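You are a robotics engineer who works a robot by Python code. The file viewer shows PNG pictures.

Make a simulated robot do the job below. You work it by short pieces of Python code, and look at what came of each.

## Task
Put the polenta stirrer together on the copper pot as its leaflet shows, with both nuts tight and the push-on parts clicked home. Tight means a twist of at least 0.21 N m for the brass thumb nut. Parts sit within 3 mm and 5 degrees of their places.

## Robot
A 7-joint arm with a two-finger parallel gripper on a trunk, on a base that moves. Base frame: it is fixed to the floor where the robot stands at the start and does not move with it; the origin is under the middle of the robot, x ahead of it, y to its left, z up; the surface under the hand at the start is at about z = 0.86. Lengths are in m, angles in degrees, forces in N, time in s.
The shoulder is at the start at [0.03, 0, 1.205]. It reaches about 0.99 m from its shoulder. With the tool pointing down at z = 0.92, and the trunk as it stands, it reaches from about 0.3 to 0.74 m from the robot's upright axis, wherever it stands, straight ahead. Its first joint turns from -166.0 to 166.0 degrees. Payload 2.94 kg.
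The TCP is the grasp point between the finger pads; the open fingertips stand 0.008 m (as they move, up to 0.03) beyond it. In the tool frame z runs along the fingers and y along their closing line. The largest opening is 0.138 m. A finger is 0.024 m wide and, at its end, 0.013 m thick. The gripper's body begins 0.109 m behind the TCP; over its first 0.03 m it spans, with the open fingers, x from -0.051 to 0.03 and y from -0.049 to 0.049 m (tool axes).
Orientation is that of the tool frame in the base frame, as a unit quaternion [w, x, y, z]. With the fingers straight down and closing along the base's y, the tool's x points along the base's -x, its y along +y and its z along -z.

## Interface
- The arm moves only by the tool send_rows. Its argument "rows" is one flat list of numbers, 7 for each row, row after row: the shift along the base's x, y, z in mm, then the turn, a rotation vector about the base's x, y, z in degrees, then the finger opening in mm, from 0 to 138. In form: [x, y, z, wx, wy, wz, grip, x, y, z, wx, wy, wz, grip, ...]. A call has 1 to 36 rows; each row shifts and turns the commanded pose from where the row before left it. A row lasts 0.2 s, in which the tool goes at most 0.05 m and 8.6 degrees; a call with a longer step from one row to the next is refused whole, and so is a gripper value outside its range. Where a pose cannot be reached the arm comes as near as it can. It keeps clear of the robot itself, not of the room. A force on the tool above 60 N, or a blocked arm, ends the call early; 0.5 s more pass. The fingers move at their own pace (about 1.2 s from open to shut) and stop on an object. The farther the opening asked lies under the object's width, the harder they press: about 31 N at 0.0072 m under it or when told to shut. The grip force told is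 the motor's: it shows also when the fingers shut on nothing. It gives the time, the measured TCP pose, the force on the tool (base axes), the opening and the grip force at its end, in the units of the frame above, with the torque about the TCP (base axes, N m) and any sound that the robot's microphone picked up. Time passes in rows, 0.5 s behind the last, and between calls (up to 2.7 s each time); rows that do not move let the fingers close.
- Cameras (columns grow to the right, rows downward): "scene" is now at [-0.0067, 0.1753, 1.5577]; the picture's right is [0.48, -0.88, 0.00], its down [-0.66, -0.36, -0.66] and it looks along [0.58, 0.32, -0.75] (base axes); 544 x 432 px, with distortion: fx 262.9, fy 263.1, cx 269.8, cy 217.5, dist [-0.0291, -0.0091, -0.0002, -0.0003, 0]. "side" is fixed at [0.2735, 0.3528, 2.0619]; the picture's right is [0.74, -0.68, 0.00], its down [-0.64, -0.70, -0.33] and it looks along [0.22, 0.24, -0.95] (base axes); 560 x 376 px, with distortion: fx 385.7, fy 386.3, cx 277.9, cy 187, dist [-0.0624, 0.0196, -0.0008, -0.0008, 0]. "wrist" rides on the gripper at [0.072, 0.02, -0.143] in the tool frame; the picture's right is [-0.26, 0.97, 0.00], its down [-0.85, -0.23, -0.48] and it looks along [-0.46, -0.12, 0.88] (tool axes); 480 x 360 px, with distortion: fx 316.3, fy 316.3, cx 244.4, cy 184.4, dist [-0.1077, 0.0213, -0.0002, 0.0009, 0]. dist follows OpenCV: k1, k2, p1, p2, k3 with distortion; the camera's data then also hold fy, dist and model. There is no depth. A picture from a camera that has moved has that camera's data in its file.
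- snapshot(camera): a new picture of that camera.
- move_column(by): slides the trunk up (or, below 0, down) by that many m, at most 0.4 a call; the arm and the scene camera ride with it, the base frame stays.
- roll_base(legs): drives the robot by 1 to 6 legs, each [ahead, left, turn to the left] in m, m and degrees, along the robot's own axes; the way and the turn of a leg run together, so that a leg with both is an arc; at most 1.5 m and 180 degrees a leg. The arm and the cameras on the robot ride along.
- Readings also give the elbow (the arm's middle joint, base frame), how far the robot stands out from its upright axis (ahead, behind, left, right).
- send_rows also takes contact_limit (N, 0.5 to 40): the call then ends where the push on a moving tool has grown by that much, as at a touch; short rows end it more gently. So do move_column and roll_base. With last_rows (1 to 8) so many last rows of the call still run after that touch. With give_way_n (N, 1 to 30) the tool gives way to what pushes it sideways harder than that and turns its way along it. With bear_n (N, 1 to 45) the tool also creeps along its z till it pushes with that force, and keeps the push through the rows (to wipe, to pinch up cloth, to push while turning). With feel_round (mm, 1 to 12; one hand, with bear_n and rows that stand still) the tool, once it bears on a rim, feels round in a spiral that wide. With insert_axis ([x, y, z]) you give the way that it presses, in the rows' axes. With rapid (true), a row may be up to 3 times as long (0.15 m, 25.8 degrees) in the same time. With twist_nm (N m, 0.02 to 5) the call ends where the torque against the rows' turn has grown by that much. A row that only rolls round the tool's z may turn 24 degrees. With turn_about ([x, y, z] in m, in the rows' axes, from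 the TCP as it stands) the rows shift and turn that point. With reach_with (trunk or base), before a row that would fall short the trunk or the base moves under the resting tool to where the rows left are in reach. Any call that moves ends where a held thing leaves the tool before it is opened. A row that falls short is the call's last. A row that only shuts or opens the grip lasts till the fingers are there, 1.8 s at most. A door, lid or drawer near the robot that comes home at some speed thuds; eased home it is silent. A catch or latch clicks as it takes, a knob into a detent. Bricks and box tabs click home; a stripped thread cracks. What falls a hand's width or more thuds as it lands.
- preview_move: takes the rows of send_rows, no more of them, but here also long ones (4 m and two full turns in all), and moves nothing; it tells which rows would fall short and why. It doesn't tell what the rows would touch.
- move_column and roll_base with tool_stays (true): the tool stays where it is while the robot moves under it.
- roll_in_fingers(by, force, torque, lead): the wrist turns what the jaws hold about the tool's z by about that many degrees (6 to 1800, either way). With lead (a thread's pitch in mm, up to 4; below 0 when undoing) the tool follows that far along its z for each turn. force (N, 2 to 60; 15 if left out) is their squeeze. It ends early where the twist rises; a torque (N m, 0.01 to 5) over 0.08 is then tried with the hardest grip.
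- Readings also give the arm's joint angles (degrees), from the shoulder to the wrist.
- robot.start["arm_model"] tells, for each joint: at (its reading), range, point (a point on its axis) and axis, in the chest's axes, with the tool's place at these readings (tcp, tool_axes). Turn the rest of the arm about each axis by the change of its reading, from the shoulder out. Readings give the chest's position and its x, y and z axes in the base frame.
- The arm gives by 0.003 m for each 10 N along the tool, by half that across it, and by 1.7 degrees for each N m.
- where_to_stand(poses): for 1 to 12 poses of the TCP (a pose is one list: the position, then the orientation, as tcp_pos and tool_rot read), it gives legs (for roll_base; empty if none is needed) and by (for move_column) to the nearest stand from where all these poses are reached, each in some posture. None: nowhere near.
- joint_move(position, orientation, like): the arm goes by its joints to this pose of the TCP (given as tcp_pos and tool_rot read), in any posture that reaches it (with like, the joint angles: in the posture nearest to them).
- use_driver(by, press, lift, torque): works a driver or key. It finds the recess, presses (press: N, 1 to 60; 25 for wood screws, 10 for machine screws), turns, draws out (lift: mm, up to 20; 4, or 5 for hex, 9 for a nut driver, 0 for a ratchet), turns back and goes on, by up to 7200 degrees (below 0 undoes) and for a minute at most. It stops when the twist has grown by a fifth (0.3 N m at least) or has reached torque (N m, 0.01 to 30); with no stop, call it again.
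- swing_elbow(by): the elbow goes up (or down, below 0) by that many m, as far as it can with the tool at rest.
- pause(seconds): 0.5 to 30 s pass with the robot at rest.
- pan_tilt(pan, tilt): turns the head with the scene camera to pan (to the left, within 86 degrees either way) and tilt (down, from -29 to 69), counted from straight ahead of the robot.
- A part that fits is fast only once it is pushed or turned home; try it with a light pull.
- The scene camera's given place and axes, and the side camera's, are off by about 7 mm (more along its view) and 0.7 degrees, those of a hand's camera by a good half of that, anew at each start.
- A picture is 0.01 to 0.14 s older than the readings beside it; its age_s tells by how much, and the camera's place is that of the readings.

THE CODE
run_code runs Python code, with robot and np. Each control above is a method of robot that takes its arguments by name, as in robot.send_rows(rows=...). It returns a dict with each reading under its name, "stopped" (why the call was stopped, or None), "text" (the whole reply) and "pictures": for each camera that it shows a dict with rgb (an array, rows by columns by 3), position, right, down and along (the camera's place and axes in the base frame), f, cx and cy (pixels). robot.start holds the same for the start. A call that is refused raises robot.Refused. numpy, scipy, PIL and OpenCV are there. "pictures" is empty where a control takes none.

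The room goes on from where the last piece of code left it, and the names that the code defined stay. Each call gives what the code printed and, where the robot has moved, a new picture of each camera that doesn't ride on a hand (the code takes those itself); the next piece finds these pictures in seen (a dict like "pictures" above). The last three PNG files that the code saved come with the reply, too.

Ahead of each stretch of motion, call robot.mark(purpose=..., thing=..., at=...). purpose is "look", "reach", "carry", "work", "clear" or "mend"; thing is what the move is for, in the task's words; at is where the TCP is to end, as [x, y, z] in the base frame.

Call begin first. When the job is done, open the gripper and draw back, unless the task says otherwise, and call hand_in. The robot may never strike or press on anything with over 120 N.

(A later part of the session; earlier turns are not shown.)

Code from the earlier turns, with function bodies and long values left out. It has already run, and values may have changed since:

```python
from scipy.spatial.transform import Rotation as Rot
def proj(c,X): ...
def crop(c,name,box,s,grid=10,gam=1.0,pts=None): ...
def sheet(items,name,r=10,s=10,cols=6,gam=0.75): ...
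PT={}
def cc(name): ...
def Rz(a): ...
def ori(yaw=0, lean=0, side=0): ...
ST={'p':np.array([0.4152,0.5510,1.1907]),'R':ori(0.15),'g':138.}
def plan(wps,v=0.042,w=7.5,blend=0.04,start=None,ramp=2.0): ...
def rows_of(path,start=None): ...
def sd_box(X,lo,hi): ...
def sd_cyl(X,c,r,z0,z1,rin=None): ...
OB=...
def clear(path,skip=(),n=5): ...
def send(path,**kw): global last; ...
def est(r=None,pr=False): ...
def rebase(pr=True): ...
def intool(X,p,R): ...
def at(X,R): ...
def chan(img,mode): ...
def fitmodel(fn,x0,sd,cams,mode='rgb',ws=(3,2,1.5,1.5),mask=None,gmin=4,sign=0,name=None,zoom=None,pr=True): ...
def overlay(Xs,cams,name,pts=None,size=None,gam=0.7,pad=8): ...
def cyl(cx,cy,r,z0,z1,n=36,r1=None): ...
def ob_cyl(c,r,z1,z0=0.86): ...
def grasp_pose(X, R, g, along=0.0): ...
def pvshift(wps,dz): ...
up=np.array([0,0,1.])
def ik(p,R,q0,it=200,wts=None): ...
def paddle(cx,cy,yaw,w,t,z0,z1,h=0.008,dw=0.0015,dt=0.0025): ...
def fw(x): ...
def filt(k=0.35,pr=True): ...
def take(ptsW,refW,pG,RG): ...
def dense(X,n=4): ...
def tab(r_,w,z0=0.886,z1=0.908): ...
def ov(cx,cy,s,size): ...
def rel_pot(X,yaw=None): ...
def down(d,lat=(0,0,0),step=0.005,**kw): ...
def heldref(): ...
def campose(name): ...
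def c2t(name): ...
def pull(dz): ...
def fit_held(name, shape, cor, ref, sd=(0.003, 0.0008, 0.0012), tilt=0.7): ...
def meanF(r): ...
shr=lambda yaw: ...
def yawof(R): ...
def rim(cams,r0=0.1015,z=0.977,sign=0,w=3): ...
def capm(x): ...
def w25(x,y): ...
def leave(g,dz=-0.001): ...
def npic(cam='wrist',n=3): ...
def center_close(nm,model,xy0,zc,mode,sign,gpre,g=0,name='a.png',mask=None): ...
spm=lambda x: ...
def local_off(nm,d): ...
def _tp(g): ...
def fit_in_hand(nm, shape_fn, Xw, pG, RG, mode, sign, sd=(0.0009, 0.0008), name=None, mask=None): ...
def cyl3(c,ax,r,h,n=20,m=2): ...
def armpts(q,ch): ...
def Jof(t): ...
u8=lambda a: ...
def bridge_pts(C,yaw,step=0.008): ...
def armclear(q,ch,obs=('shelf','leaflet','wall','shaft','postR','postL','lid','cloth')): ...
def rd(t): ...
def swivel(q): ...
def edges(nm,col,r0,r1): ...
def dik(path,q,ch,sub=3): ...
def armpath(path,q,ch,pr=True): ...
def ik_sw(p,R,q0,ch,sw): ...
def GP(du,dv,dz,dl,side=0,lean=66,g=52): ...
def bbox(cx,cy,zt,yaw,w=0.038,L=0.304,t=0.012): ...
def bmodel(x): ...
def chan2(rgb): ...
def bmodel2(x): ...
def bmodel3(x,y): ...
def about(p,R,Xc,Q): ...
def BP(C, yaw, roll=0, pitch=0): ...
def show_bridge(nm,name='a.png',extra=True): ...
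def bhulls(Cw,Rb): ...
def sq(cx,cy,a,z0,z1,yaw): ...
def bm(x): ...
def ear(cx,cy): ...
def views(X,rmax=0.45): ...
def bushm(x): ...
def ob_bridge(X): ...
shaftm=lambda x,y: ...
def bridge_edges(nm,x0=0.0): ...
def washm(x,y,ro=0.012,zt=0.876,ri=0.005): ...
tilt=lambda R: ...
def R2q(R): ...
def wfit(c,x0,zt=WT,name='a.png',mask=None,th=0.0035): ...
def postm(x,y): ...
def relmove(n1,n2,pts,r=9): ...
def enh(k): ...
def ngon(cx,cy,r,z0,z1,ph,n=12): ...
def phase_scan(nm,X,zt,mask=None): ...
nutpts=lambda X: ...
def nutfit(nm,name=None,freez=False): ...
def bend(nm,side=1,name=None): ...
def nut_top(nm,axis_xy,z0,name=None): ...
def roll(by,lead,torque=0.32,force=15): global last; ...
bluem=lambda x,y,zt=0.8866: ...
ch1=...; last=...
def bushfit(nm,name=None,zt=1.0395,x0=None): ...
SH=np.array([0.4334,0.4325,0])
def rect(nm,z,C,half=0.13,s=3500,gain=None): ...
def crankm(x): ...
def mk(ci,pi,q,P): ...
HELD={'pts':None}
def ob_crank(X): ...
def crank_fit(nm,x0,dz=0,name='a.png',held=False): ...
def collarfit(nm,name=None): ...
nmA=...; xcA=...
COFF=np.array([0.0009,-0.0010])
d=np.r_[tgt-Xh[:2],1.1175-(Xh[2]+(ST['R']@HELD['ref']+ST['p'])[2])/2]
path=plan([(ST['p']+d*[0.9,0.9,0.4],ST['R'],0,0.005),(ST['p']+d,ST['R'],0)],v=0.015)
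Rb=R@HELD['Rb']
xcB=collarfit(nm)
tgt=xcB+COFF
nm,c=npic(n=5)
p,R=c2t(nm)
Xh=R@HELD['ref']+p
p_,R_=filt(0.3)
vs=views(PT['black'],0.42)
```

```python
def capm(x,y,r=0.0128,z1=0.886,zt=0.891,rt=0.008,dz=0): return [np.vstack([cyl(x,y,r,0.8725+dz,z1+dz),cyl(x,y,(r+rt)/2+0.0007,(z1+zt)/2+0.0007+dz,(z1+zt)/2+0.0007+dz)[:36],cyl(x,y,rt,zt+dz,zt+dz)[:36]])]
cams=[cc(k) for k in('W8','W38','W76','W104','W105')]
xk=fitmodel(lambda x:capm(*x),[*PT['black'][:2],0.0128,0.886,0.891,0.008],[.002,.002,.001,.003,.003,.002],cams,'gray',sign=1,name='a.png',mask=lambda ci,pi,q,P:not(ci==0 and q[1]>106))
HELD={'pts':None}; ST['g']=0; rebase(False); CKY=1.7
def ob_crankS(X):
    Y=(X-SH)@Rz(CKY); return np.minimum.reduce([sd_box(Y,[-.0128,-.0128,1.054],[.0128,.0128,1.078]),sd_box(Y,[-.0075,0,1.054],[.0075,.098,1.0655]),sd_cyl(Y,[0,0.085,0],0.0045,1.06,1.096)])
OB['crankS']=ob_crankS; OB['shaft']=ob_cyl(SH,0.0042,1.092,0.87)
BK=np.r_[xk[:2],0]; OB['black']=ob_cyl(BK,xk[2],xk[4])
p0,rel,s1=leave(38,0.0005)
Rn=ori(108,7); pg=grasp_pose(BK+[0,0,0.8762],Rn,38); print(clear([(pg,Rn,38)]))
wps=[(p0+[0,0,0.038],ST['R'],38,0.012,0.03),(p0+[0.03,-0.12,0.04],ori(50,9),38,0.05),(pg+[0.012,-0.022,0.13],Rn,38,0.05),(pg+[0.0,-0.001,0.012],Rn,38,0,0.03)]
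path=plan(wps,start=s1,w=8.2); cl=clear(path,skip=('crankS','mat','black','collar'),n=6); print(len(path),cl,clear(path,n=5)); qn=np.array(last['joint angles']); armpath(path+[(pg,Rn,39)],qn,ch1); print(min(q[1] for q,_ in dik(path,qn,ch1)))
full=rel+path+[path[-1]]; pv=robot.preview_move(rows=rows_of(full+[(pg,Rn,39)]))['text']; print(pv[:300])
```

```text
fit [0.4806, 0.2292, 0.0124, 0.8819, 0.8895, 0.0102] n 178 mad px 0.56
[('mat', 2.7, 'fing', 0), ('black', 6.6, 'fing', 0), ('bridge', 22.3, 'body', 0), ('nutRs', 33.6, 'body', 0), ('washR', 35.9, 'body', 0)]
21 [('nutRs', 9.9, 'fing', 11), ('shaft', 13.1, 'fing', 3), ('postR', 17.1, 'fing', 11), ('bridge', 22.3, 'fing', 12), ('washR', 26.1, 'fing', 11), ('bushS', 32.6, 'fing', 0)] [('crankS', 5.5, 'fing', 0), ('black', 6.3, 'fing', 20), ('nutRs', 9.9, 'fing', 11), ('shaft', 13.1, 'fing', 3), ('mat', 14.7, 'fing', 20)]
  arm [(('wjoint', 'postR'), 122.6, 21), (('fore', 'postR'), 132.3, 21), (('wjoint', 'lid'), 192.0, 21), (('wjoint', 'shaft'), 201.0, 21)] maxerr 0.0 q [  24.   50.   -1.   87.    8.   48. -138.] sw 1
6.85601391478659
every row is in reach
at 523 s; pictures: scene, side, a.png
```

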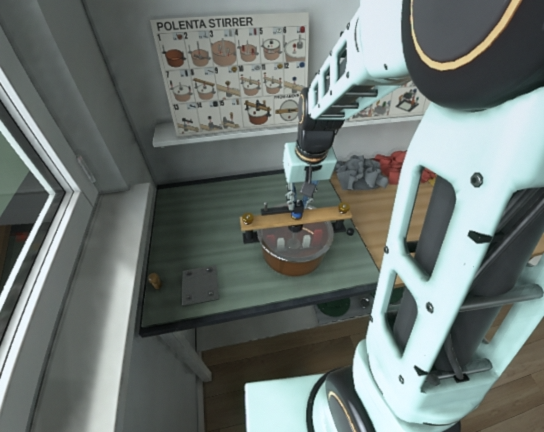

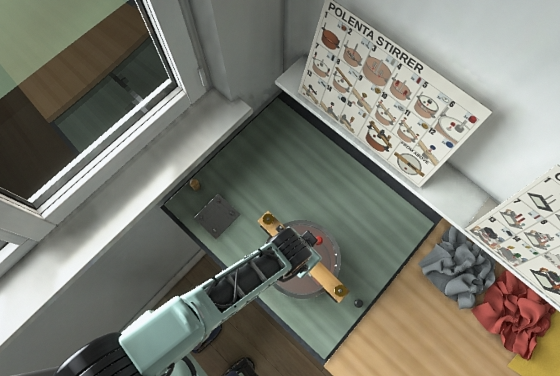

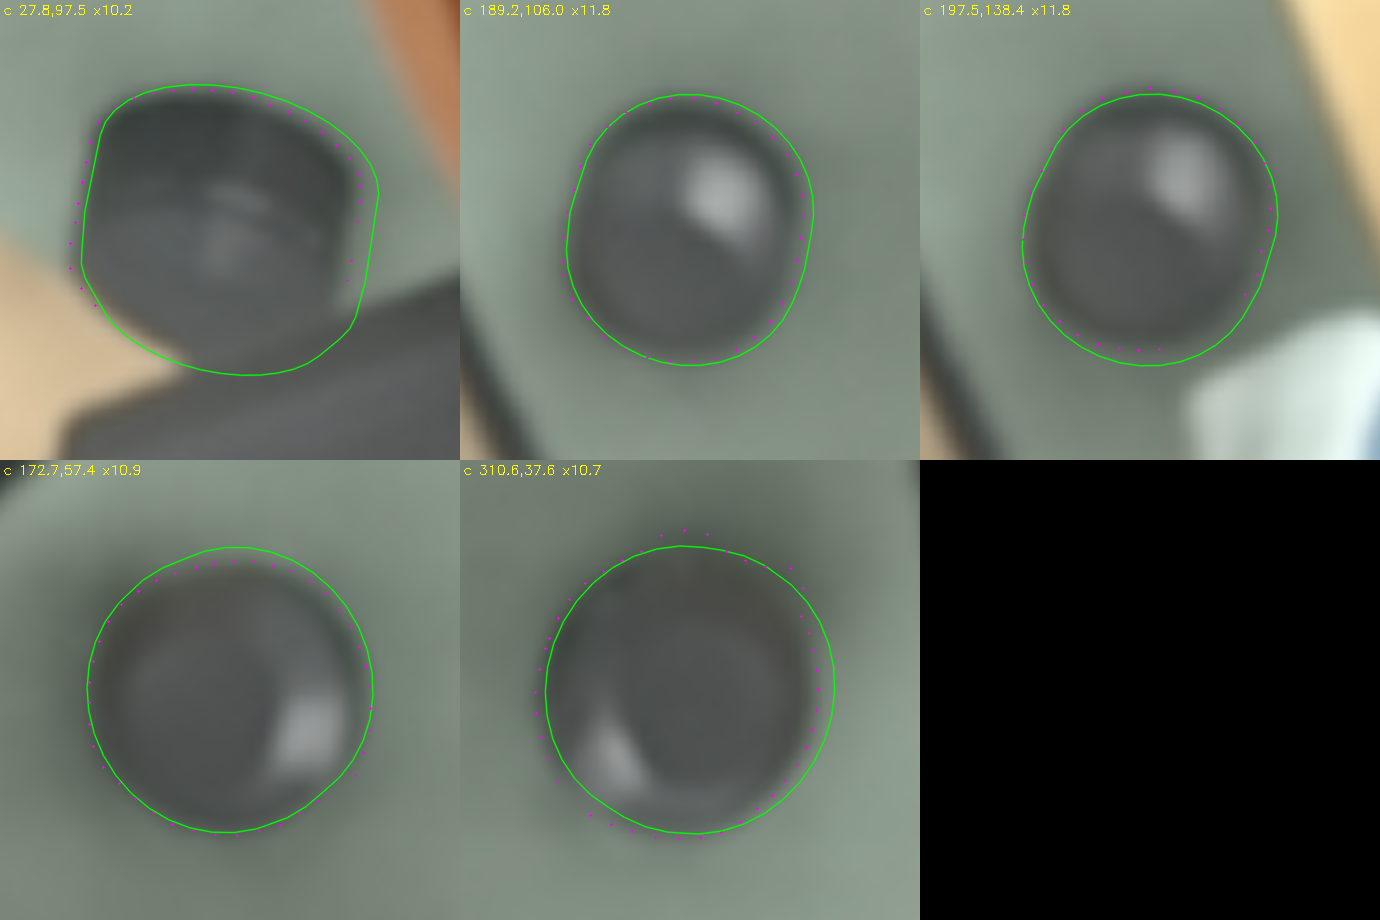

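```python
wps[1]=(p0+[0.055,-0.14,0.04],ori(55,9),38,0.05)
path=plan(wps,start=s1,w=8.2); cl=clear(path,skip=('crankS','mat','black','collar'),n=4); print(len(path),cl)
full=rel+path+[path[-1]]; pv=robot.preview_move(rows=rows_of(full+[(pg,Rn,39)]))['text']; print(pv[:300])
if cl[0][1]>8 and 'every row is in reach' in pv:
    robot.mark(purpose='clear',thing='crank',at=list(p0+[0,0,0.038])); r=send(full[:5])
    if not r['stopped']:
        robot.mark(purpose='reach',thing='black cap',at=list(pg)); r=send(full[5:])
        filt(0.3); nm,c=npic(n=5); print(nm); p,R=c2t(nm)
        xk=fitmodel(lambda x:capm(*x),[*BK[:2],0.0124,0.884,0.890,0.008],[.002,.002,.001,.003,.001,.002],[c],'gray',sign=1,name='a.png',ws=(4,2,1.5))
        print((np.r_[xk[:2],0.8762]-(p+R[:,2]*0.03))*1e3)
```

```text
21 [('shaft', 12.1, 'fing', 3), ('nutRs', 21.6, 'fing', 11), ('bridge', 23.3, 'body', 20), ('postR', 30.0, 'fing', 11)]
every row is in reach
t 524.2 tcp [0.433, 0.4189, 1.1363] err [-0.1 -0.8  0.6] [-0.27  0.29  0.03] F [-0.1, 0.5, 0.1] M [0.0, -0.01, 0.0] w 0.0384 0.0 J [-10.1, 7.3, -12.4, 114.8, 4.3, 45.5, -11.4] stop None
    ["joints allow a turn about the tool's z of: [190.0, -160.0]"]
t 528.2 tcp [0.4816, 0.2244, 0.917] err [-0.1 -0.4 -1. ] [-0.09 -0.14 -0.  ] F [-0.5, -0.5, -0.1] M [0.01, 0.02, 0.0] w 0.0384 0.2 J [24.5, 49.2, 0.3, 86.9, 6.7, 48.6, -137.2] stop None
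    ["joints allow a turn about the tool's z of: [340.0, -80.0]"]
  est [0.482  0.2241 0.9173] vs cmd [ 0.3 -0.6 -0.6] [-0.08 -0.16 -0.03] cam-tcp [ 0.8 -0.6  0.7]
W123
fit [0.4803, 0.2293, 0.0118, 0.8862, 0.8898, 0.0091] n 68 mad px 0.09
[ -1.1277   2.0195 -11.7153]
at 528 s; pictures: scene, side, a.png
```

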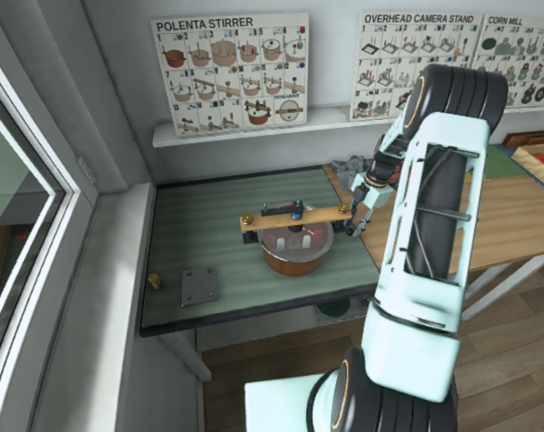

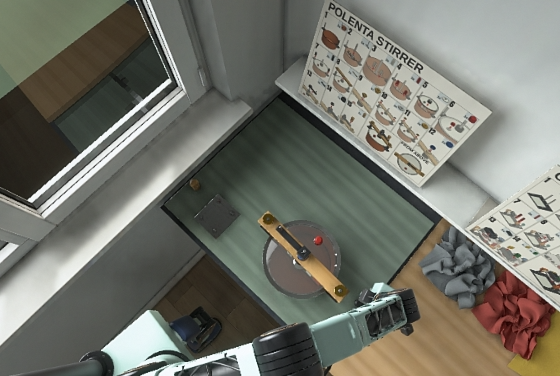

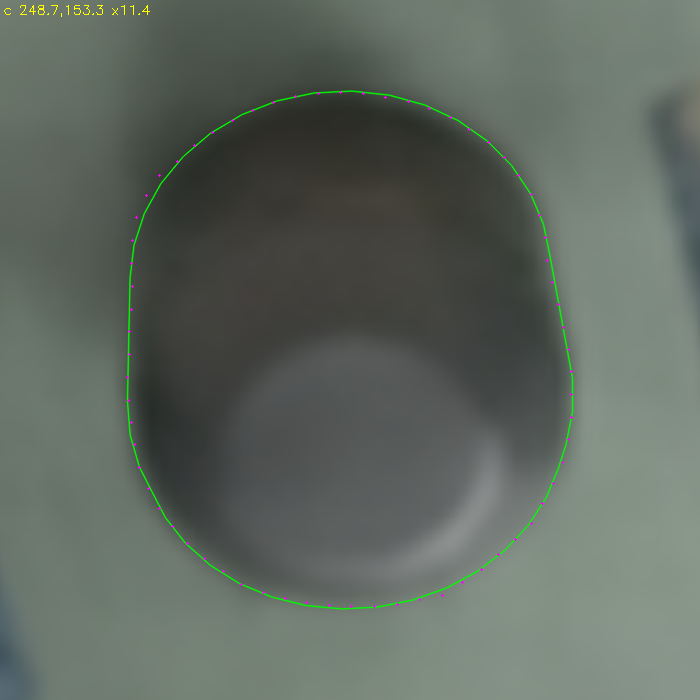

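```python
CD=list(xk[2:])
d=np.r_[xk[:2],0.8765]-(p+R[:,2]*0.03)
path=plan([(ST['p']+d*[1,1,0.5],ST['R'],34,0.003),(ST['p']+d,ST['R'],32)],v=0.005)
r=send(path+[path[-1]],contact_limit=4)
if not r['stopped']:
    filt(0.3); nm,c=npic(); xx=fitmodel(lambda x:capm(*x,*CD),xk[:2],[.003,.003],[c],'gray',sign=1,ws=(4,2,1.5)); p,R=c2t(nm); off=intool(np.r_[xx,0.8725],p,R)[0]; z1=(p+R[:,2]*0.03)[2]; print(off*1e3,z1); zr=(np.array(r['tcp_pos'])+R[:,2]*0.03)[2]
    q=ST['p']+R[:,1]*off[1]*0.8
    r=send([(q,ST['R'],28),(q,ST['R'],0)]); pG,RG=filt(0.3); nmG,c=npic(n=5); p,R=c2t(nmG)
    o=R@(off*[1,0,1])+p; z2=(p+R[:,2]*0.03)[2]
    zt=np.mean([z1,z2,zr,(np.array(r['tcp_pos'])+R[:,2]*0.03)[2],(ST['p']+ST['R'][:,2]*0.03)[2]]); dz=z2-zt
    xx=fitmodel(lambda x:capm(*x,*CD,dz),o[:2],[.003,.003],[c],'gray',sign=1,ws=(4,2,1.5),name='a.png',mask=lambda ci,pi,p_,P:abs((P-o)@R[:,1])<0.0095); off2=intool(np.r_[xx,0.8725+dz],p,R)[0]; print(nmG,off2*1e3,zt,dz)
```

```text
t 529.9 tcp [0.4796, 0.2259, 0.9065] err [-1.1 -0.7  0.1] [-0.22 -0.11 -0.06] F [-0.4, 0.4, 0.3] M [0.0, -0.01, -0.01] w 0.0321 0.1 J [24.2, 50.0, 0.3, 87.4, 6.5, 47.3, -137.0] stop None
    ["joints allow a turn about the tool's z of: [340.0, -80.0]"]
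  est [0.4801 0.2264 0.9064] vs cmd [-0.5 -0.2  0. ] [-0.23 -0.08 -0.11] cam-tcp [ 1.   1.  -0.2]
fit [0.4801, 0.2305] n 60 mad px 0.15
[ 0.4164 -0.561  33.994 ] 0.8765152433049062
t 530.7 tcp [0.4819, 0.2263, 0.9059] err [ 1.  -0.4 -0.5] [-0.15 -0.09 -0.03] F [0.4, 0.0, 0.9] M [0.01, -0.03, 0.01] w 0.0232 31.3 J [24.2, 50.1, 0.3, 87.1, 6.5, 47.4, -136.9] stop None
    ["joints allow a turn about the tool's z of: [340.0, -80.0]"]
  est [0.4819 0.2259 0.9063] vs cmd [ 1.  -0.8 -0.1] [-0.2  -0.07 -0.02] cam-tcp [-0.  -0.9  0.9]
fit [0.4806, 0.2293] n 27 mad px 0.17
W125 [-0.2272 -0.1213 34.1077] 0.8765539570966906 0.0003149821354044846
at 531 s; pictures: scene, side, a.png
```

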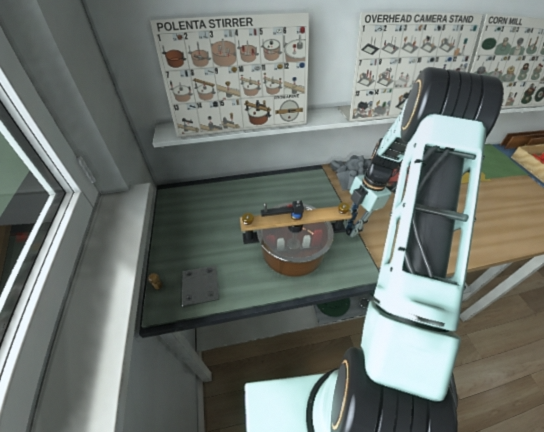

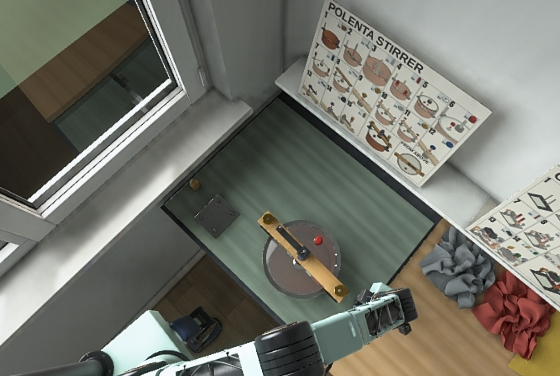

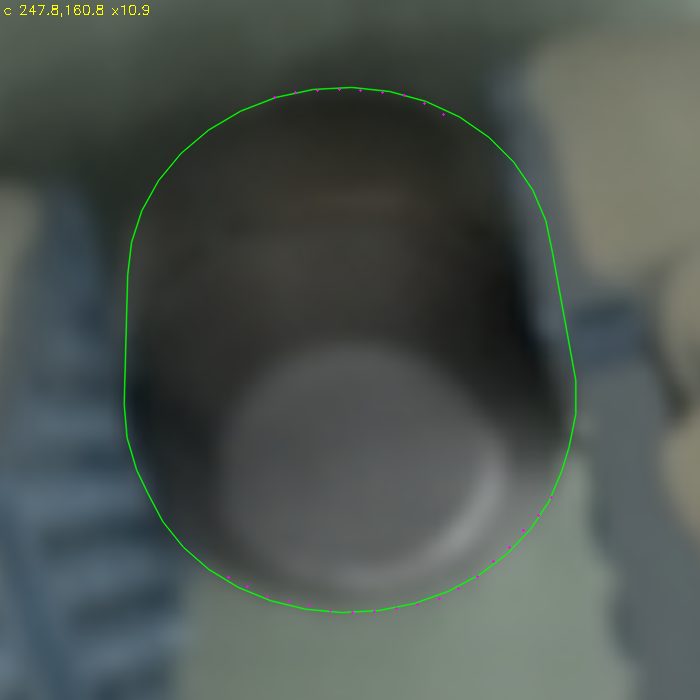

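```python
Xn=np.r_[xx,0.8725+dz]; take(cyl(*xx,0.0118,Xn[2],Xn[2]+0.017,24),Xn,p,R); del OB['black']; HELD['ref']=np.array([-0.0001,-0.0001,0.0341])
Rav=Rot.from_matrix([R,RG,ST['R']]).mean().as_matrix(); HELD['up']=Rav.T@up
SH=np.array([0.4337,0.4322,0]); R0=ST['R'].copy(); Rp=Rz(-12)@Rav; Xt=SH+[0,0,1.0952]
wps=[(ST['p']+[0.003,-0.004,0.05],R0,0,0.02,0.035),(at([0.488,0.245,1.075],R0),R0,0,0.05),(at(Xt+[0.004,-0.034,0.010],Rp),Rp,0,0,0.035)]
path=plan(wps); cl=clear(path,skip=('mat',),n=4); print(len(path),cl); qn=np.array(last['joint angles']); armpath(path,qn,ch1); print(min(q[1] for q,_ in dik(path+[(at(Xt,Rp),Rp,0)],qn,ch1)))
pv=robot.preview_move(rows=rows_of(path))['text']; print(pv[:300])
if cl[0][1]>8 and 'every row is in reach' in pv:
    robot.mark(purpose='carry',thing='black cap',at=list(at(SH+[0,0,1.078],Rp)))
    r=send(path+[path[-1]]); p_,R_=filt(0.3); nmA,cA=npic(n=5); p,R=c2t(nmA); Xh=R@HELD['ref']+p; print(nmA,R_@HELD['ref']+p_-SH,Xh-SH)
    overlay(capm(*Xh[:2],*CD,Xh[2]-0.8725)+[cyl(*SH[:2],0.003,1.0912,1.0912),cyl(*SH[:2],0.004,1.078,1.090),sq(*SH[:2],0.0254,1.0545,1.078,CKY)],[cA],'b.png',pad=10,size=1000,gam=0.6)
```

```text
12 [('bridge', 22.0, 'body', 0), ('shaft', 22.7, 'held', 11), ('crankS', 28.8, 'held', 11), ('nutRs', 32.1, 'body', 0)]
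  arm [(('wjoint', 'postR'), 128.7, 0), (('fore', 'postR'), 139.2, 0), (('wjoint', 'lid'), 199.0, 0), (('wjoint', 'shaft'), 203.1, 0)] maxerr 0.0 q [   9.   17.    1.  100.    7.   64. -107.] sw 0
16.574490320720617
every row is in reach
t 533.5 tcp [0.4368, 0.3973, 1.1399] err [-1.2  3.2  0.8] [ 0.04 -0.08  0.14] F [0.7, 0.0, 0.0] M [0.01, 0.0, -0.06] w 0.0232 30.3 J [9.1, 16.8, 2.1, 100.4, 6.5, 64.5, -106.5] stop None
    ["joints allow a turn about the tool's z of: [320.0, -70.0]"]
  est [0.4372 0.3963 1.1403] vs cmd [-0.8  2.2  1.2] [-0.01 -0.01  0.13] cam-tcp [ 0.7 -2.   0.8]
W126 [ 0.0032 -0.0318  1.1064] [ 0.0033 -0.0329  1.1067]
at 534 s; pictures: scene, side, b.png
```

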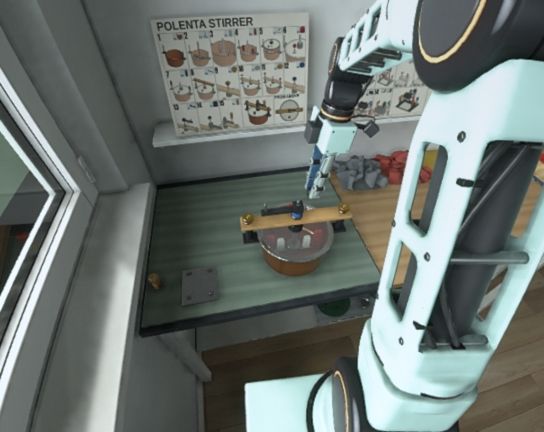

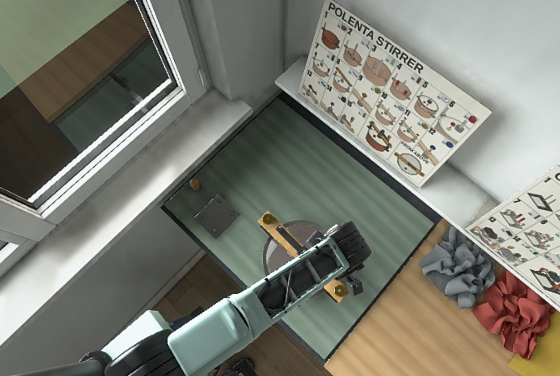

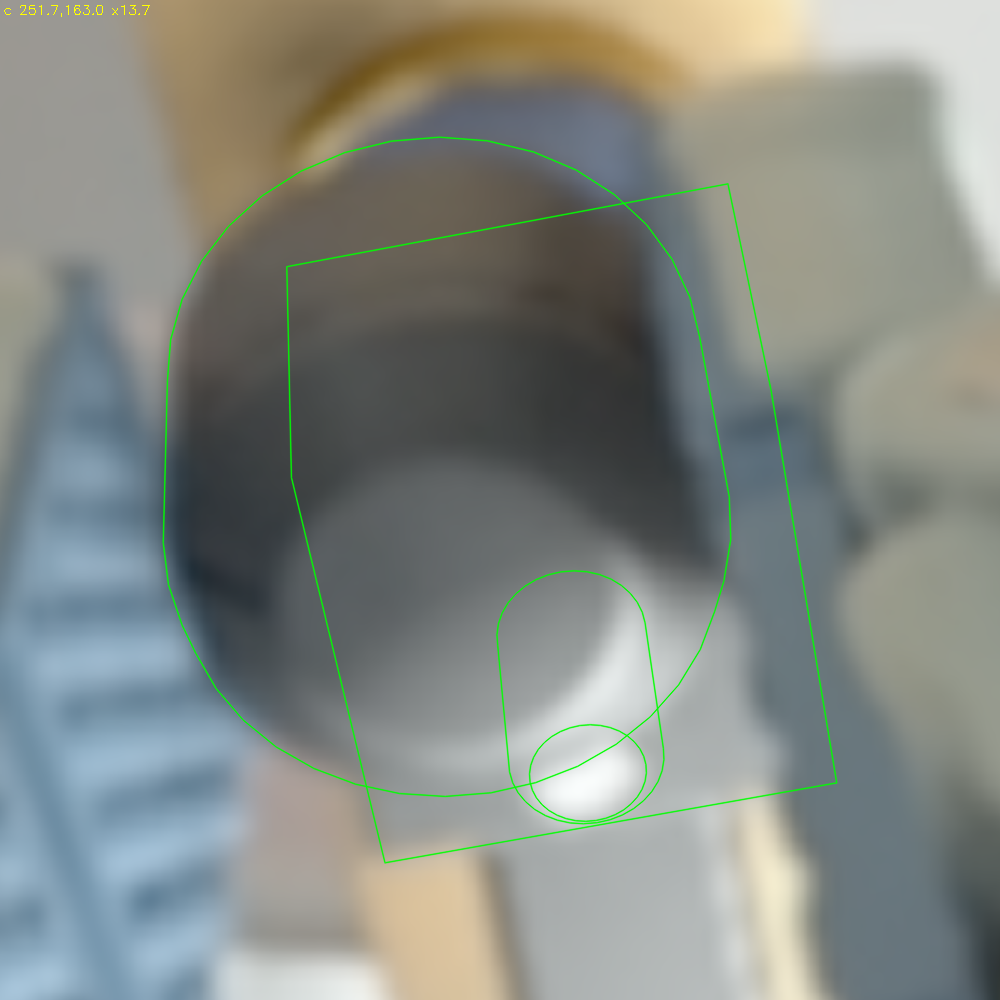

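```python
d=np.r_[SH[:2]+[0.0003,0]-Xh[:2],1.0945-(Xh[2]+(ST['R']@HELD['ref']+ST['p'])[2])/2]; print(d)
path=plan([(ST['p']+d*[0.9,0.9,0.4],ST['R'],0,0.005),(ST['p']+d,ST['R'],0)],v=0.015)
r=send(path+[path[-1]]); p_,R_=filt(0.3); nm,c=npic(n=5); p,R=c2t(nm); Xh=R@HELD['ref']+p
print(nm,(Xh-SH)*1e3,(R_@HELD['ref']+p_-SH)*1e3,'tilt',np.degrees((R@HELD['up'])[:2]))
overlay(capm(*Xh[:2],*CD,Xh[2]-0.8725)+[cyl(*SH[:2],0.004,1.078,1.090),sq(*SH[:2],0.0254,1.0545,1.078,CKY),cyl(*SH[:2],0.0144,1.0403,1.0545),cyl(*SH[:2],0.0156,1.033,1.039)],[c],'b.png',pad=10,size=1000,gam=0.6)
```

```text
[-0.003   0.0329 -0.0117]
t 534.9 tcp [0.4343, 0.4287, 1.1276] err [-0.4  1.  -0.2] [-0.05 -0.    0.1 ] F [-0.2, -0.9, 0.0] M [-0.03, 0.01, 0.01] w 0.0232 30.6 J [6.3, 16.8, 3.5, 102.6, 6.4, 61.8, -102.6] stop None
    ["joints allow a turn about the tool's z of: [320.0, -70.0]"]
  est [0.435  0.4284 1.1281] vs cmd [0.3 0.7 0.4] [-0.07 -0.01  0.13] cam-tcp [ 1.5 -0.5  1.1]
W127 [   1.7501   -0.0494 1094.7953] [   1.0308    0.2712 1094.2857] tilt [-0.027   0.0953]
at 535 s; pictures: scene, side, b.png
```

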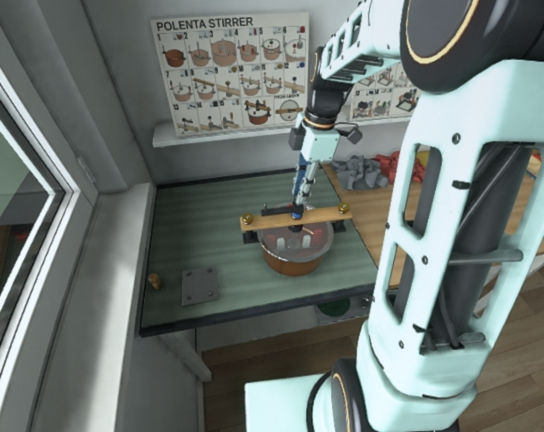

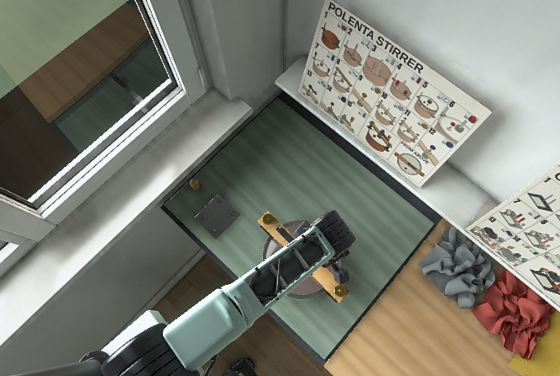

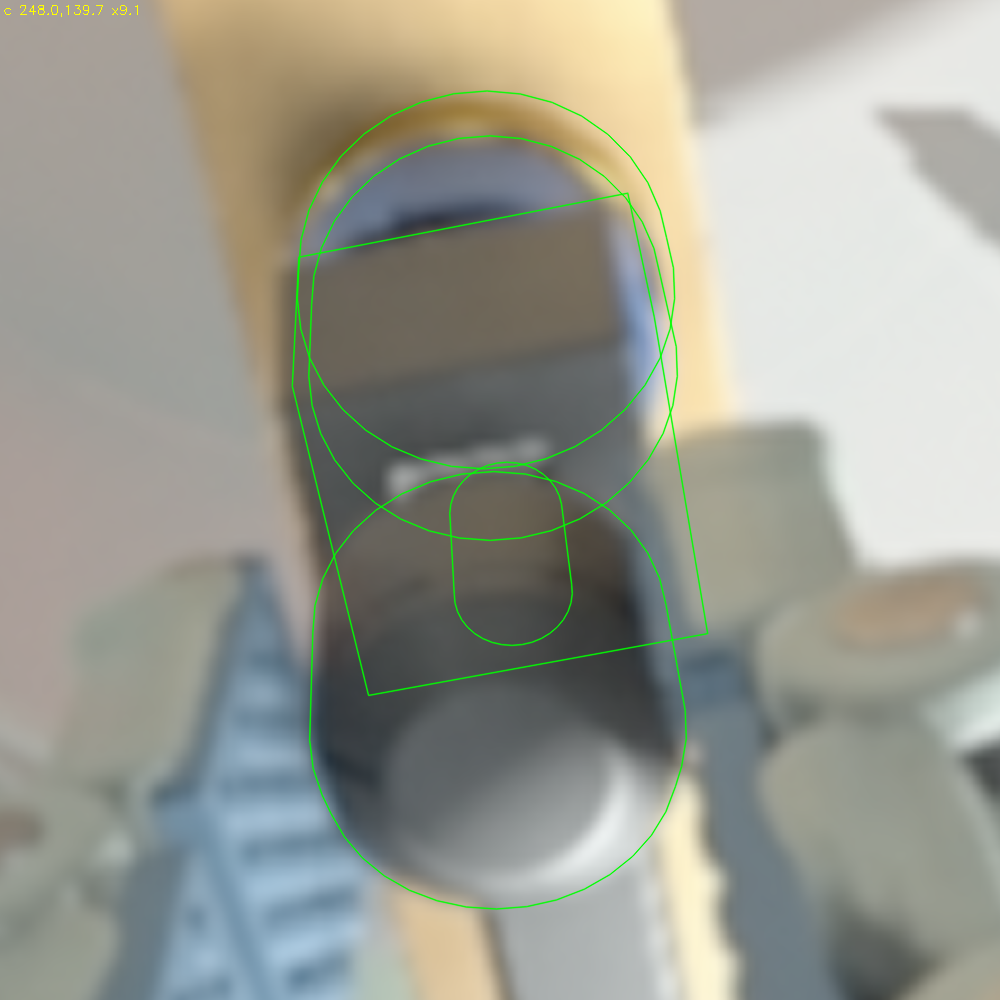

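```python
import inspect
robot.mark(purpose='work',thing='black cap',at=[0.4345,0.4286,1.111])
r=down(0.021,lat=[0,0.0003,0],step=0.0015,contact_limit=10)
print(r['text'])
p,R=est(pr=True); print('cap bottom',p+R@HELD['ref'])
nm,c=npic('wrist'); print(nm)
```

```text
t 538.0 tcp [0.4346, 0.4279, 1.1143] err [-0.2 -0.3  7.4] [0.04 0.24 0.15] F [-2.6, 0.8, -0.4] M [0.04, 0.1, -0.01] w 0.0232 30.8 J [6.5, 18.0, 3.6, 103.4, 6.4, 60.1, -102.9] stop stopped in row 13: the force on the tool changed by as much as was asked; the commanded pose now lies on the row's line, as far along as the tool got
    ["joints allow a turn about the tool's z of: [320.0, -130.0]", 'heard: snap', "stopped in row 13: the force on the tool changed by as much as was asked; the commanded pose now lies on the row's line, as far along as the tool got"]
clock: 538.0
tcp_pos: [0.4346, 0.4279, 1.1143]
tool_rot: [-0.038, 0.743, -0.667, -0.045]
force: [-2.6, 0.8, -0.4]
ft_torque: [0.04, 0.1, -0.01]
grip_width: 0.0232
gripper_force: 30.8
joint angles: [6.5, 18.0, 3.6, 103.4, 6.4, 60.1, -102.9]
elbow: [0.1249, 0.4123, 1.5379]
joints allow a turn about the tool's z of: [320.0, -130.0]
trunk travel left (down, up): [-0.426, 0.028]
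robot x, y, heading: [-0.0484, 0.4254, -0.3]
stands out: [0.538, 0.283, 0.283, 0.283]
chest position: [-0.0501, 0.4281, 1.204]
chest axes: [[1.0, -0.007, 0.0002], [0.007, 1.0, -0.0001], [-0.0002, 0.0001, 1.0]]
head pan, tilt: [-6.1, 48.0]
heard: snap
stopped in row 13: the force on the tool changed by as much as was asked; the commanded pose now lies on the row's line, as far along as the tool got
  est [0.4349 0.4281 1.114 ] vs cmd [ 0.3  0.2 -0.3] [-0.01  0.01 -0.07] cam-tcp [ 0.6  0.5 -0.6]
cap bottom [0.4344 0.4322 1.0801]
W128
at 538 s; pictures: scene, side
```

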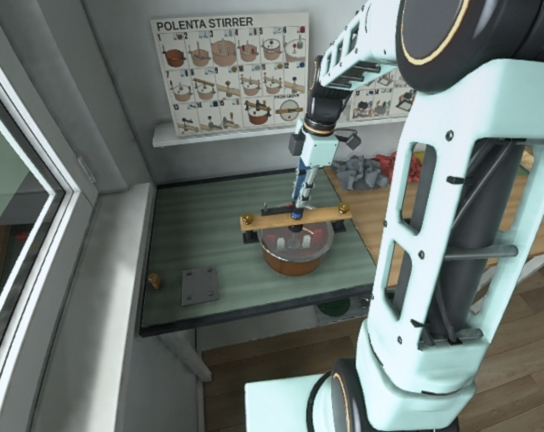

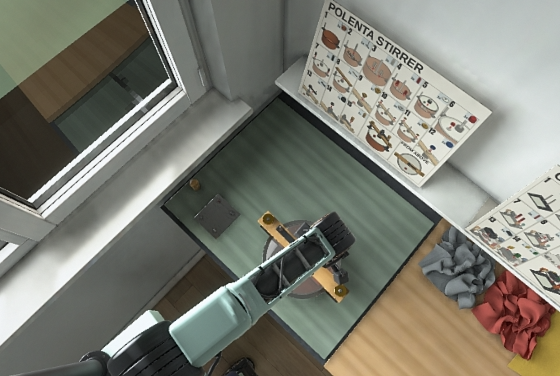

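```python
r=pull(0.0018); print(meanF(r), r['stopped'])
p,R=est(pr=True); print('cap bottom',p+R@HELD['ref'])
nm,c=npic('wrist'); print(nm)
from PIL import Image
a=Image.fromarray(u8(cc('W128')['rgb']) if False else np.array(Image.open('W128.png'))) if False else None
```

```text
t 538.7 tcp [0.4349, 0.4282, 1.1143] err [ 0.3  0.3 -1.8] [0. 0. 0.] F [-2.5, 1.4, -5.9] M [0.05, 0.17, 0.01] w 0.0232 30.2 J [6.5, 18.1, 3.6, 103.3, 6.4, 60.2, -102.8] stop None
    ['mean force: [-2.57, 0.78, -4.83]', "joints allow a turn about the tool's z of: [320.0, -130.0]"]
[-2.57, 0.78, -4.83] None
  est [0.435  0.4283 1.1147] vs cmd [ 0.4  0.4 -1.4] [-0.06  0.09 -0.01] cam-tcp [0.1 0.3 0.9]
cap bottom [0.4344 0.4324 1.0809]
W129
at 539 s; pictures: scene, side
```

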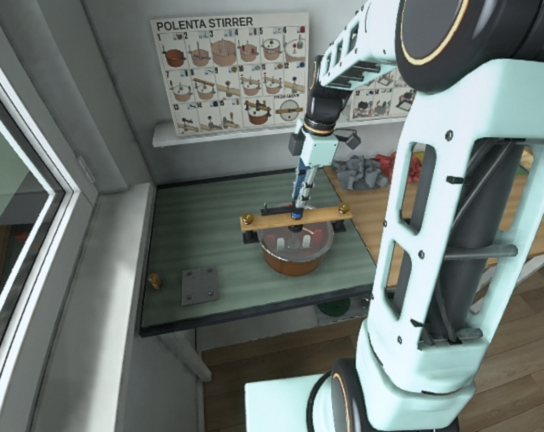

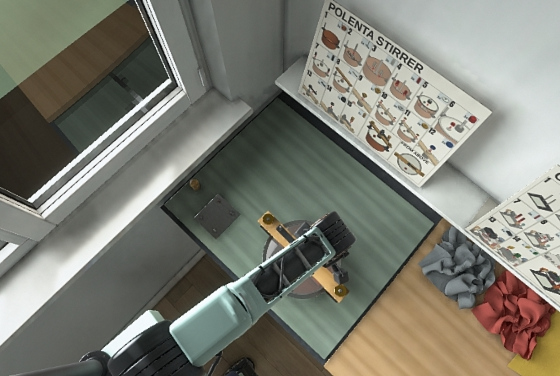

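```python
c=cc('W128'); q=proj(c,np.array([[SH[0],SH[1],1.08]]))[0]; print(q)
x,y=int(q[0]),int(q[1])
a=crop(c,None,(x-50,y-45,x+50,y+55),6,gam=0.55); b=crop(cc('W129'),None,(x-50,y-45,x+50,y+55),6,gam=0.55)
Image.fromarray(np.hstack([a,b])).save('a.png')
crop(c,'b.png',(0,0,480,360),2,grid=40,gam=0.7);
```

```text
[248.7709 153.7599]
at 539 s; pictures: a.png, b.png
```

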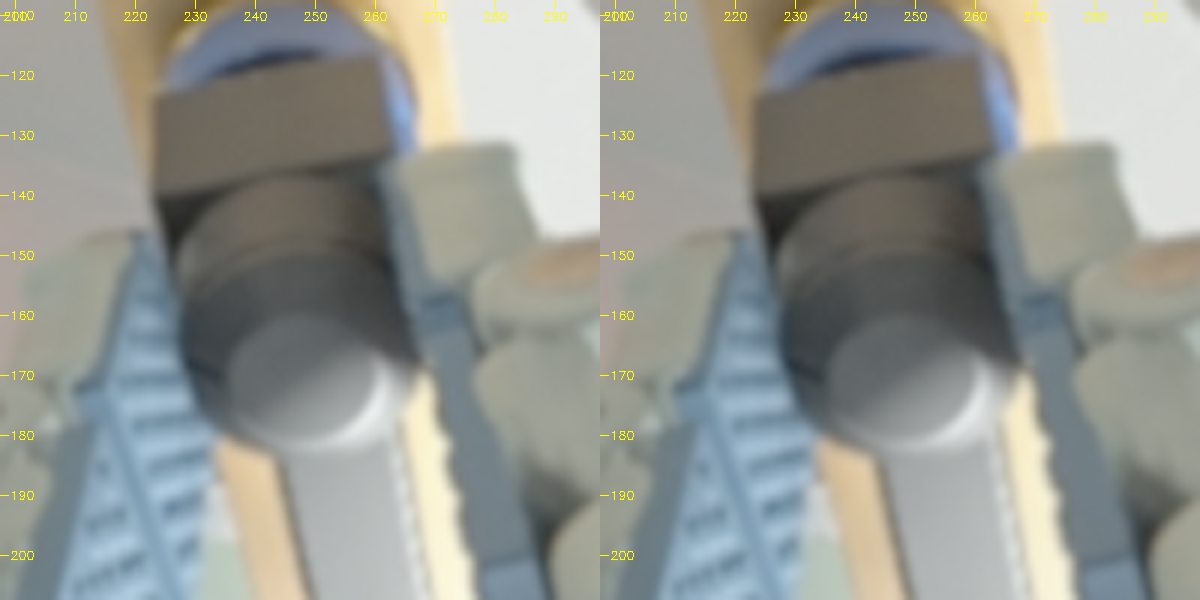

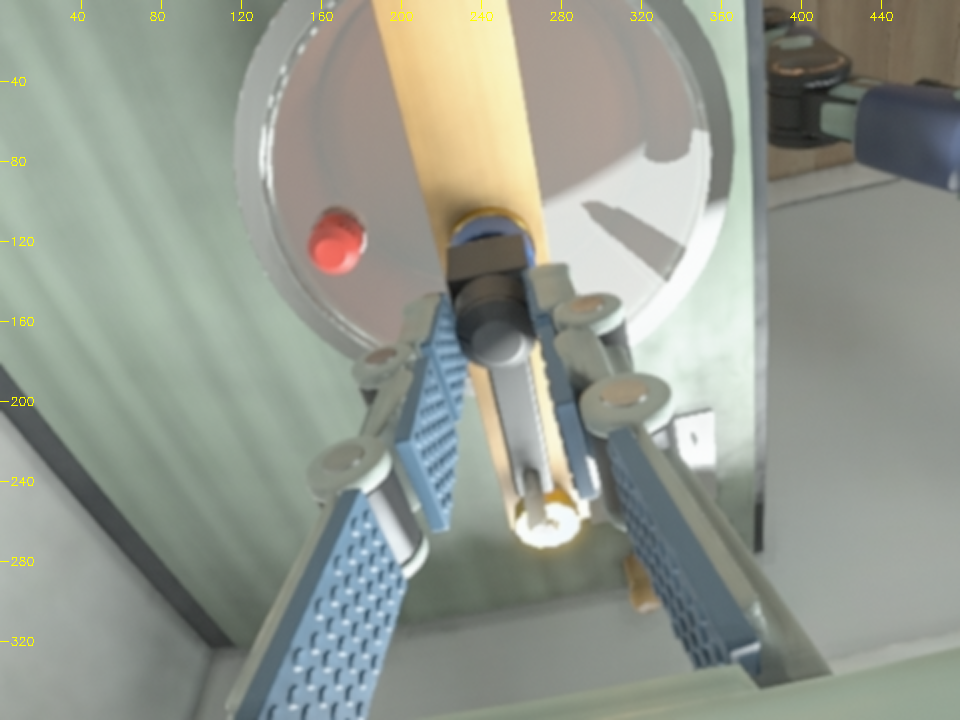

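```python
H0=np.array([0.356,0.8382,0.90])
vs=views(H0,0.6); print(vs)
```

```text
[('W16', [202.0, 257.0], np.float64(0.265), 37), ('W17', [202.0, 257.0], np.float64(0.265), 37), ('W18', [355.0, 349.0], np.float64(0.589), 20), ('W20', [296.0, 238.0], np.float64(0.255), 50), ('W21', [295.0, 237.0], np.float64(0.255), 50), ('W34', [457.0, 156.0], np.float64(0.58), 22), ('W35', [463.0, 165.0], np.float64(0.575), 20), ('W39', [187.0, 163.0], np.float64(0.241), 34), ('W42', [154.0, 155.0], np.float64(0.193), 36), ('W43', [157.0, 154.0], np.float64(0.193), 36), ('W44', [179.0, 159.0], np.float64(0.526), 35), ('W90', [378.0, 63.0], np.float64(0.167), 69)]
at 539 s; pictures: none, as the robot has not moved
```

```python
cams=[cc(k) for k in ['W16','W20','W39','W42','W90','W44']]
Xs=[cyl(0.356,0.8382,0.0124,0.872,0.925)]
overlay(Xs,cams,'a.png',pad=10,size=460,gam=0.7)
overlay([np.array([[0.356,0.8382,0.872],[0.356,0.8382,0.925]])],cams,'b.png',pad=18,size=460,gam=0.6)
for k in ['W42','W90']:
    crop(cc(k),k+'.png',(0,0,480,360),2,grid=40,gam=0.7)
```

```text
at 539 s; pictures: b.png, W42.png, W90.png
```

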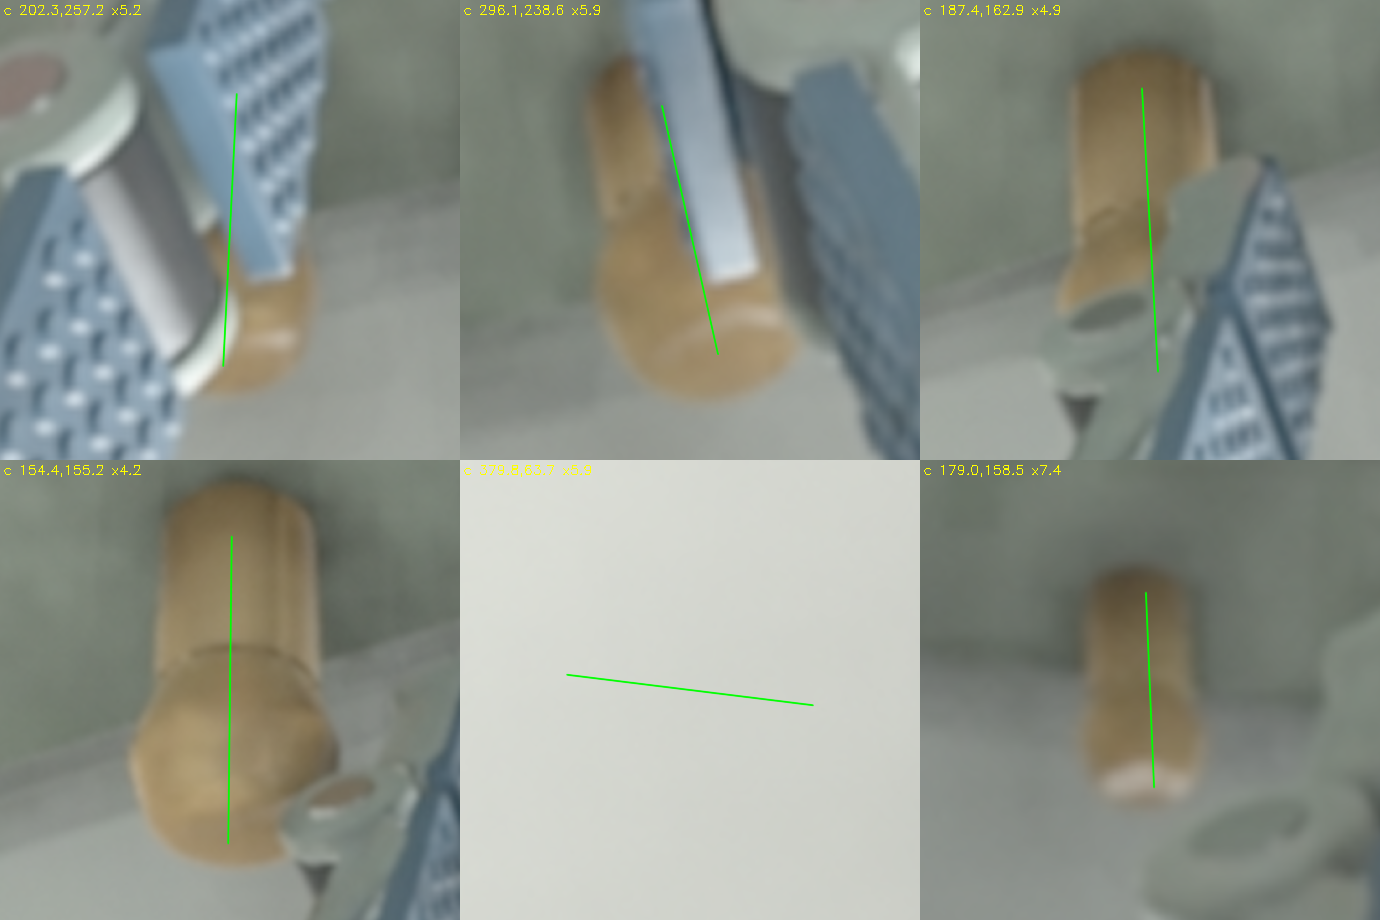

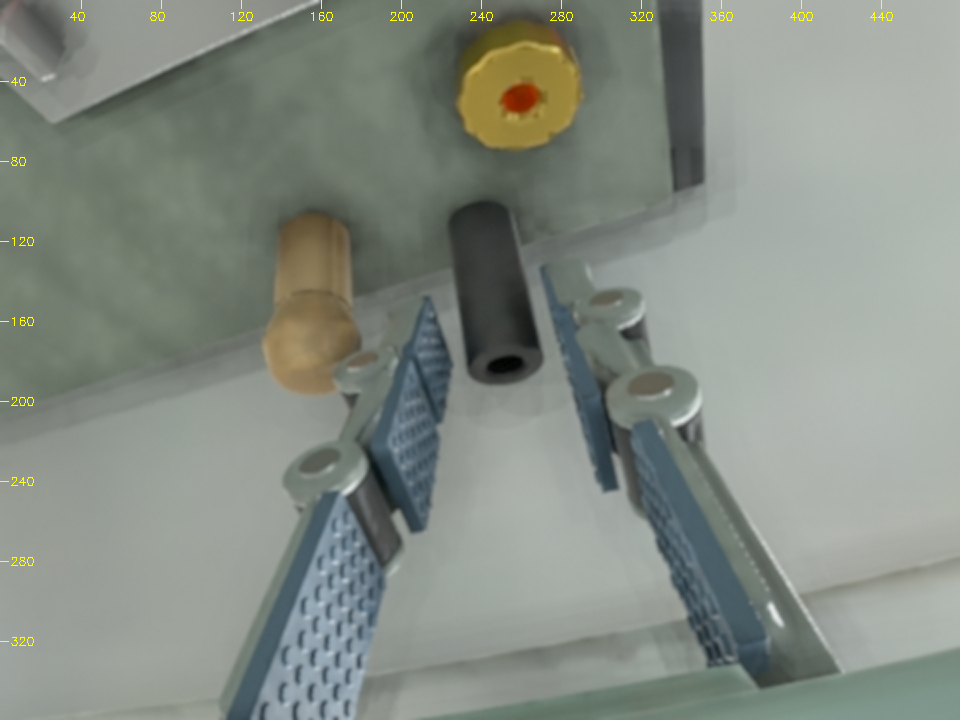

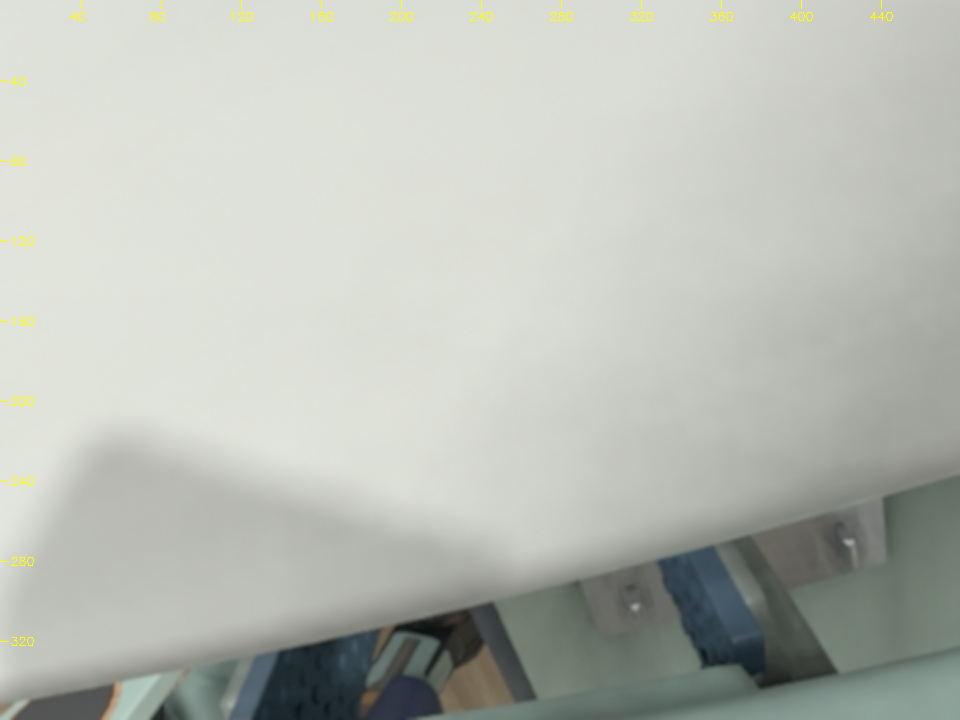

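```python
def hmod(x):
    cx,cy,r,z1,rn,rb,zb,rt,zt=x
    return [cyl(cx,cy,r,0.872,z1), np.vstack([cyl(cx,cy,rn,z1,zb,r1=rb),cyl(cx,cy,rt,zt,zt)])]
def mk(ci,pi,p,P):
    if ci==0 and p[0]>166 and p[1]>168: return False
    return True
x=fitmodel(hmod,[0.356,0.8382,0.0108,0.903,0.0095,0.0127,0.915,0.008,0.926],[.002,.002,.001,.003,.001,.001,.003,.002,.002],[cc('W42')],mode='rgb',mask=mk,name='a.png',gmin=3)
HX=x
x=fitmodel(hmod,HX,[.002,.002,.0005,.001,.0005,.0005,.001,.001,.001],[cc('W43'),cc('W44')],mode='rgb',mask=mk,name='b.png',gmin=3)
print(views(np.array([0.4312,0.5172,1.08]),0.35))
```

```text
fit [0.3551, 0.8389, 0.0113, 0.9037, 0.0123, 0.0141, 0.9142, 0.0099, 0.9226] n 133 mad px 0.23
fit [0.3571, 0.8398, 0.0115, 0.9034, 0.0121, 0.0142, 0.9143, 0.0103, 0.9231] n 193 mad px 0.29
[('W1', [213.0, 145.0], np.float64(0.273), 68), ('W6', [359.0, 41.0], np.float64(0.216), 39), ('W7', [409.0, 146.0], np.float64(0.181), 21), ('W8', [438.0, 217.0], np.float64(0.169), 9), ('W13', [227.0, 300.0], np.float64(0.072), 30), ('W25', [245.0, 305.0], np.float64(0.083), 39), ('W28', [364.0, 103.0], np.float64(0.232), 65), ('W33', [469.0, 206.0], np.float64(0.187), 14), ('W34', [435.0, 250.0], np.float64(0.216), 10), ('W35', [447.0, 276.0], np.float64(0.215), 6), ('W44', [290.0, 80.0], np.float64(0.172), 45), ('W54', [192.0, 119.0], np.float64(0.299), 36), ('W57', [228.0, 51.0], np.float64(0.265), 28), ('W66', [322.0, 14.0], np.float64(0.2), 74), ('W67', [343.0, 31.0], np.float64(0.155), 70), ('W68', [363.0, 38.0], np.float64(0.137), 67), ('W69', [364.0, 38.0], np.float64(0.137), 66), ('W70', [375.0, 40.0], np.float64(0.13), 65), ('W71', [355.0, 23.0], np.float64(0.144), 72), ('W72', [359.0, 25.0], np.float64(0.139), 71), ('W84', [185.0, 178.0], np.float64(0.201), 50), ('W85', [230.0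, 222.0], np.float64(0.2), 42), ('W86', [230.0, 231.0], np.float64(0.197), 40), ('W87', [231.0, 232.0], np.float64(0.194), 40), ('W88', [230.0, 259.0], np.float64(0.182), 35), ('W91', [155.0, 118.0], np.float64(0.186), 69), ('W92', [162.0, 171.0], np.float64(0.178), 64), ('W93', [154.0, 181.0], np.float64(0.167), 62), ('W94', [158.0, 186.0], np.float64(0.165), 58), ('W95', [154.0, 186.0], np.float64(0.166), 57), ('W96', [152.0, 170.0], np.float64(0.156), 59), ('W101', [369.0, 296.0], np.float64(0.35), 21), ('W102', [371.0, 300.0], np.float64(0.348), 20), ('W103', [373.0, 310.0], np.float64(0.347), 19), ('W111', [373.0, 84.0], np.float64(0.214), 57), ('W112', [385.0, 107.0], np.float64(0.2), 53), ('W113', [419.0, 142.0], np.float64(0.169), 45), ('W114', [419.0, 144.0], np.float64(0.168), 45), ('W120', [365.0, 44.0], np.float64(0.215), 62), ('W121', [370.0, 98.0], np.float64(0.219), 55), ('W122', [398.0, 124.0], np.float64(0.189), 49), ('W126', [273.0, 253.0], np.float64(0.287), 42), ('W127', [268.0, 236.0], np.float64(0.255), 45), ('W128', [269.0, 250.0], np.float64(0.245), 43), ('W129', [268.0, 249.0], np.float64(0.245), 43)]
at 539 s; pictures: a.png, b.png
```

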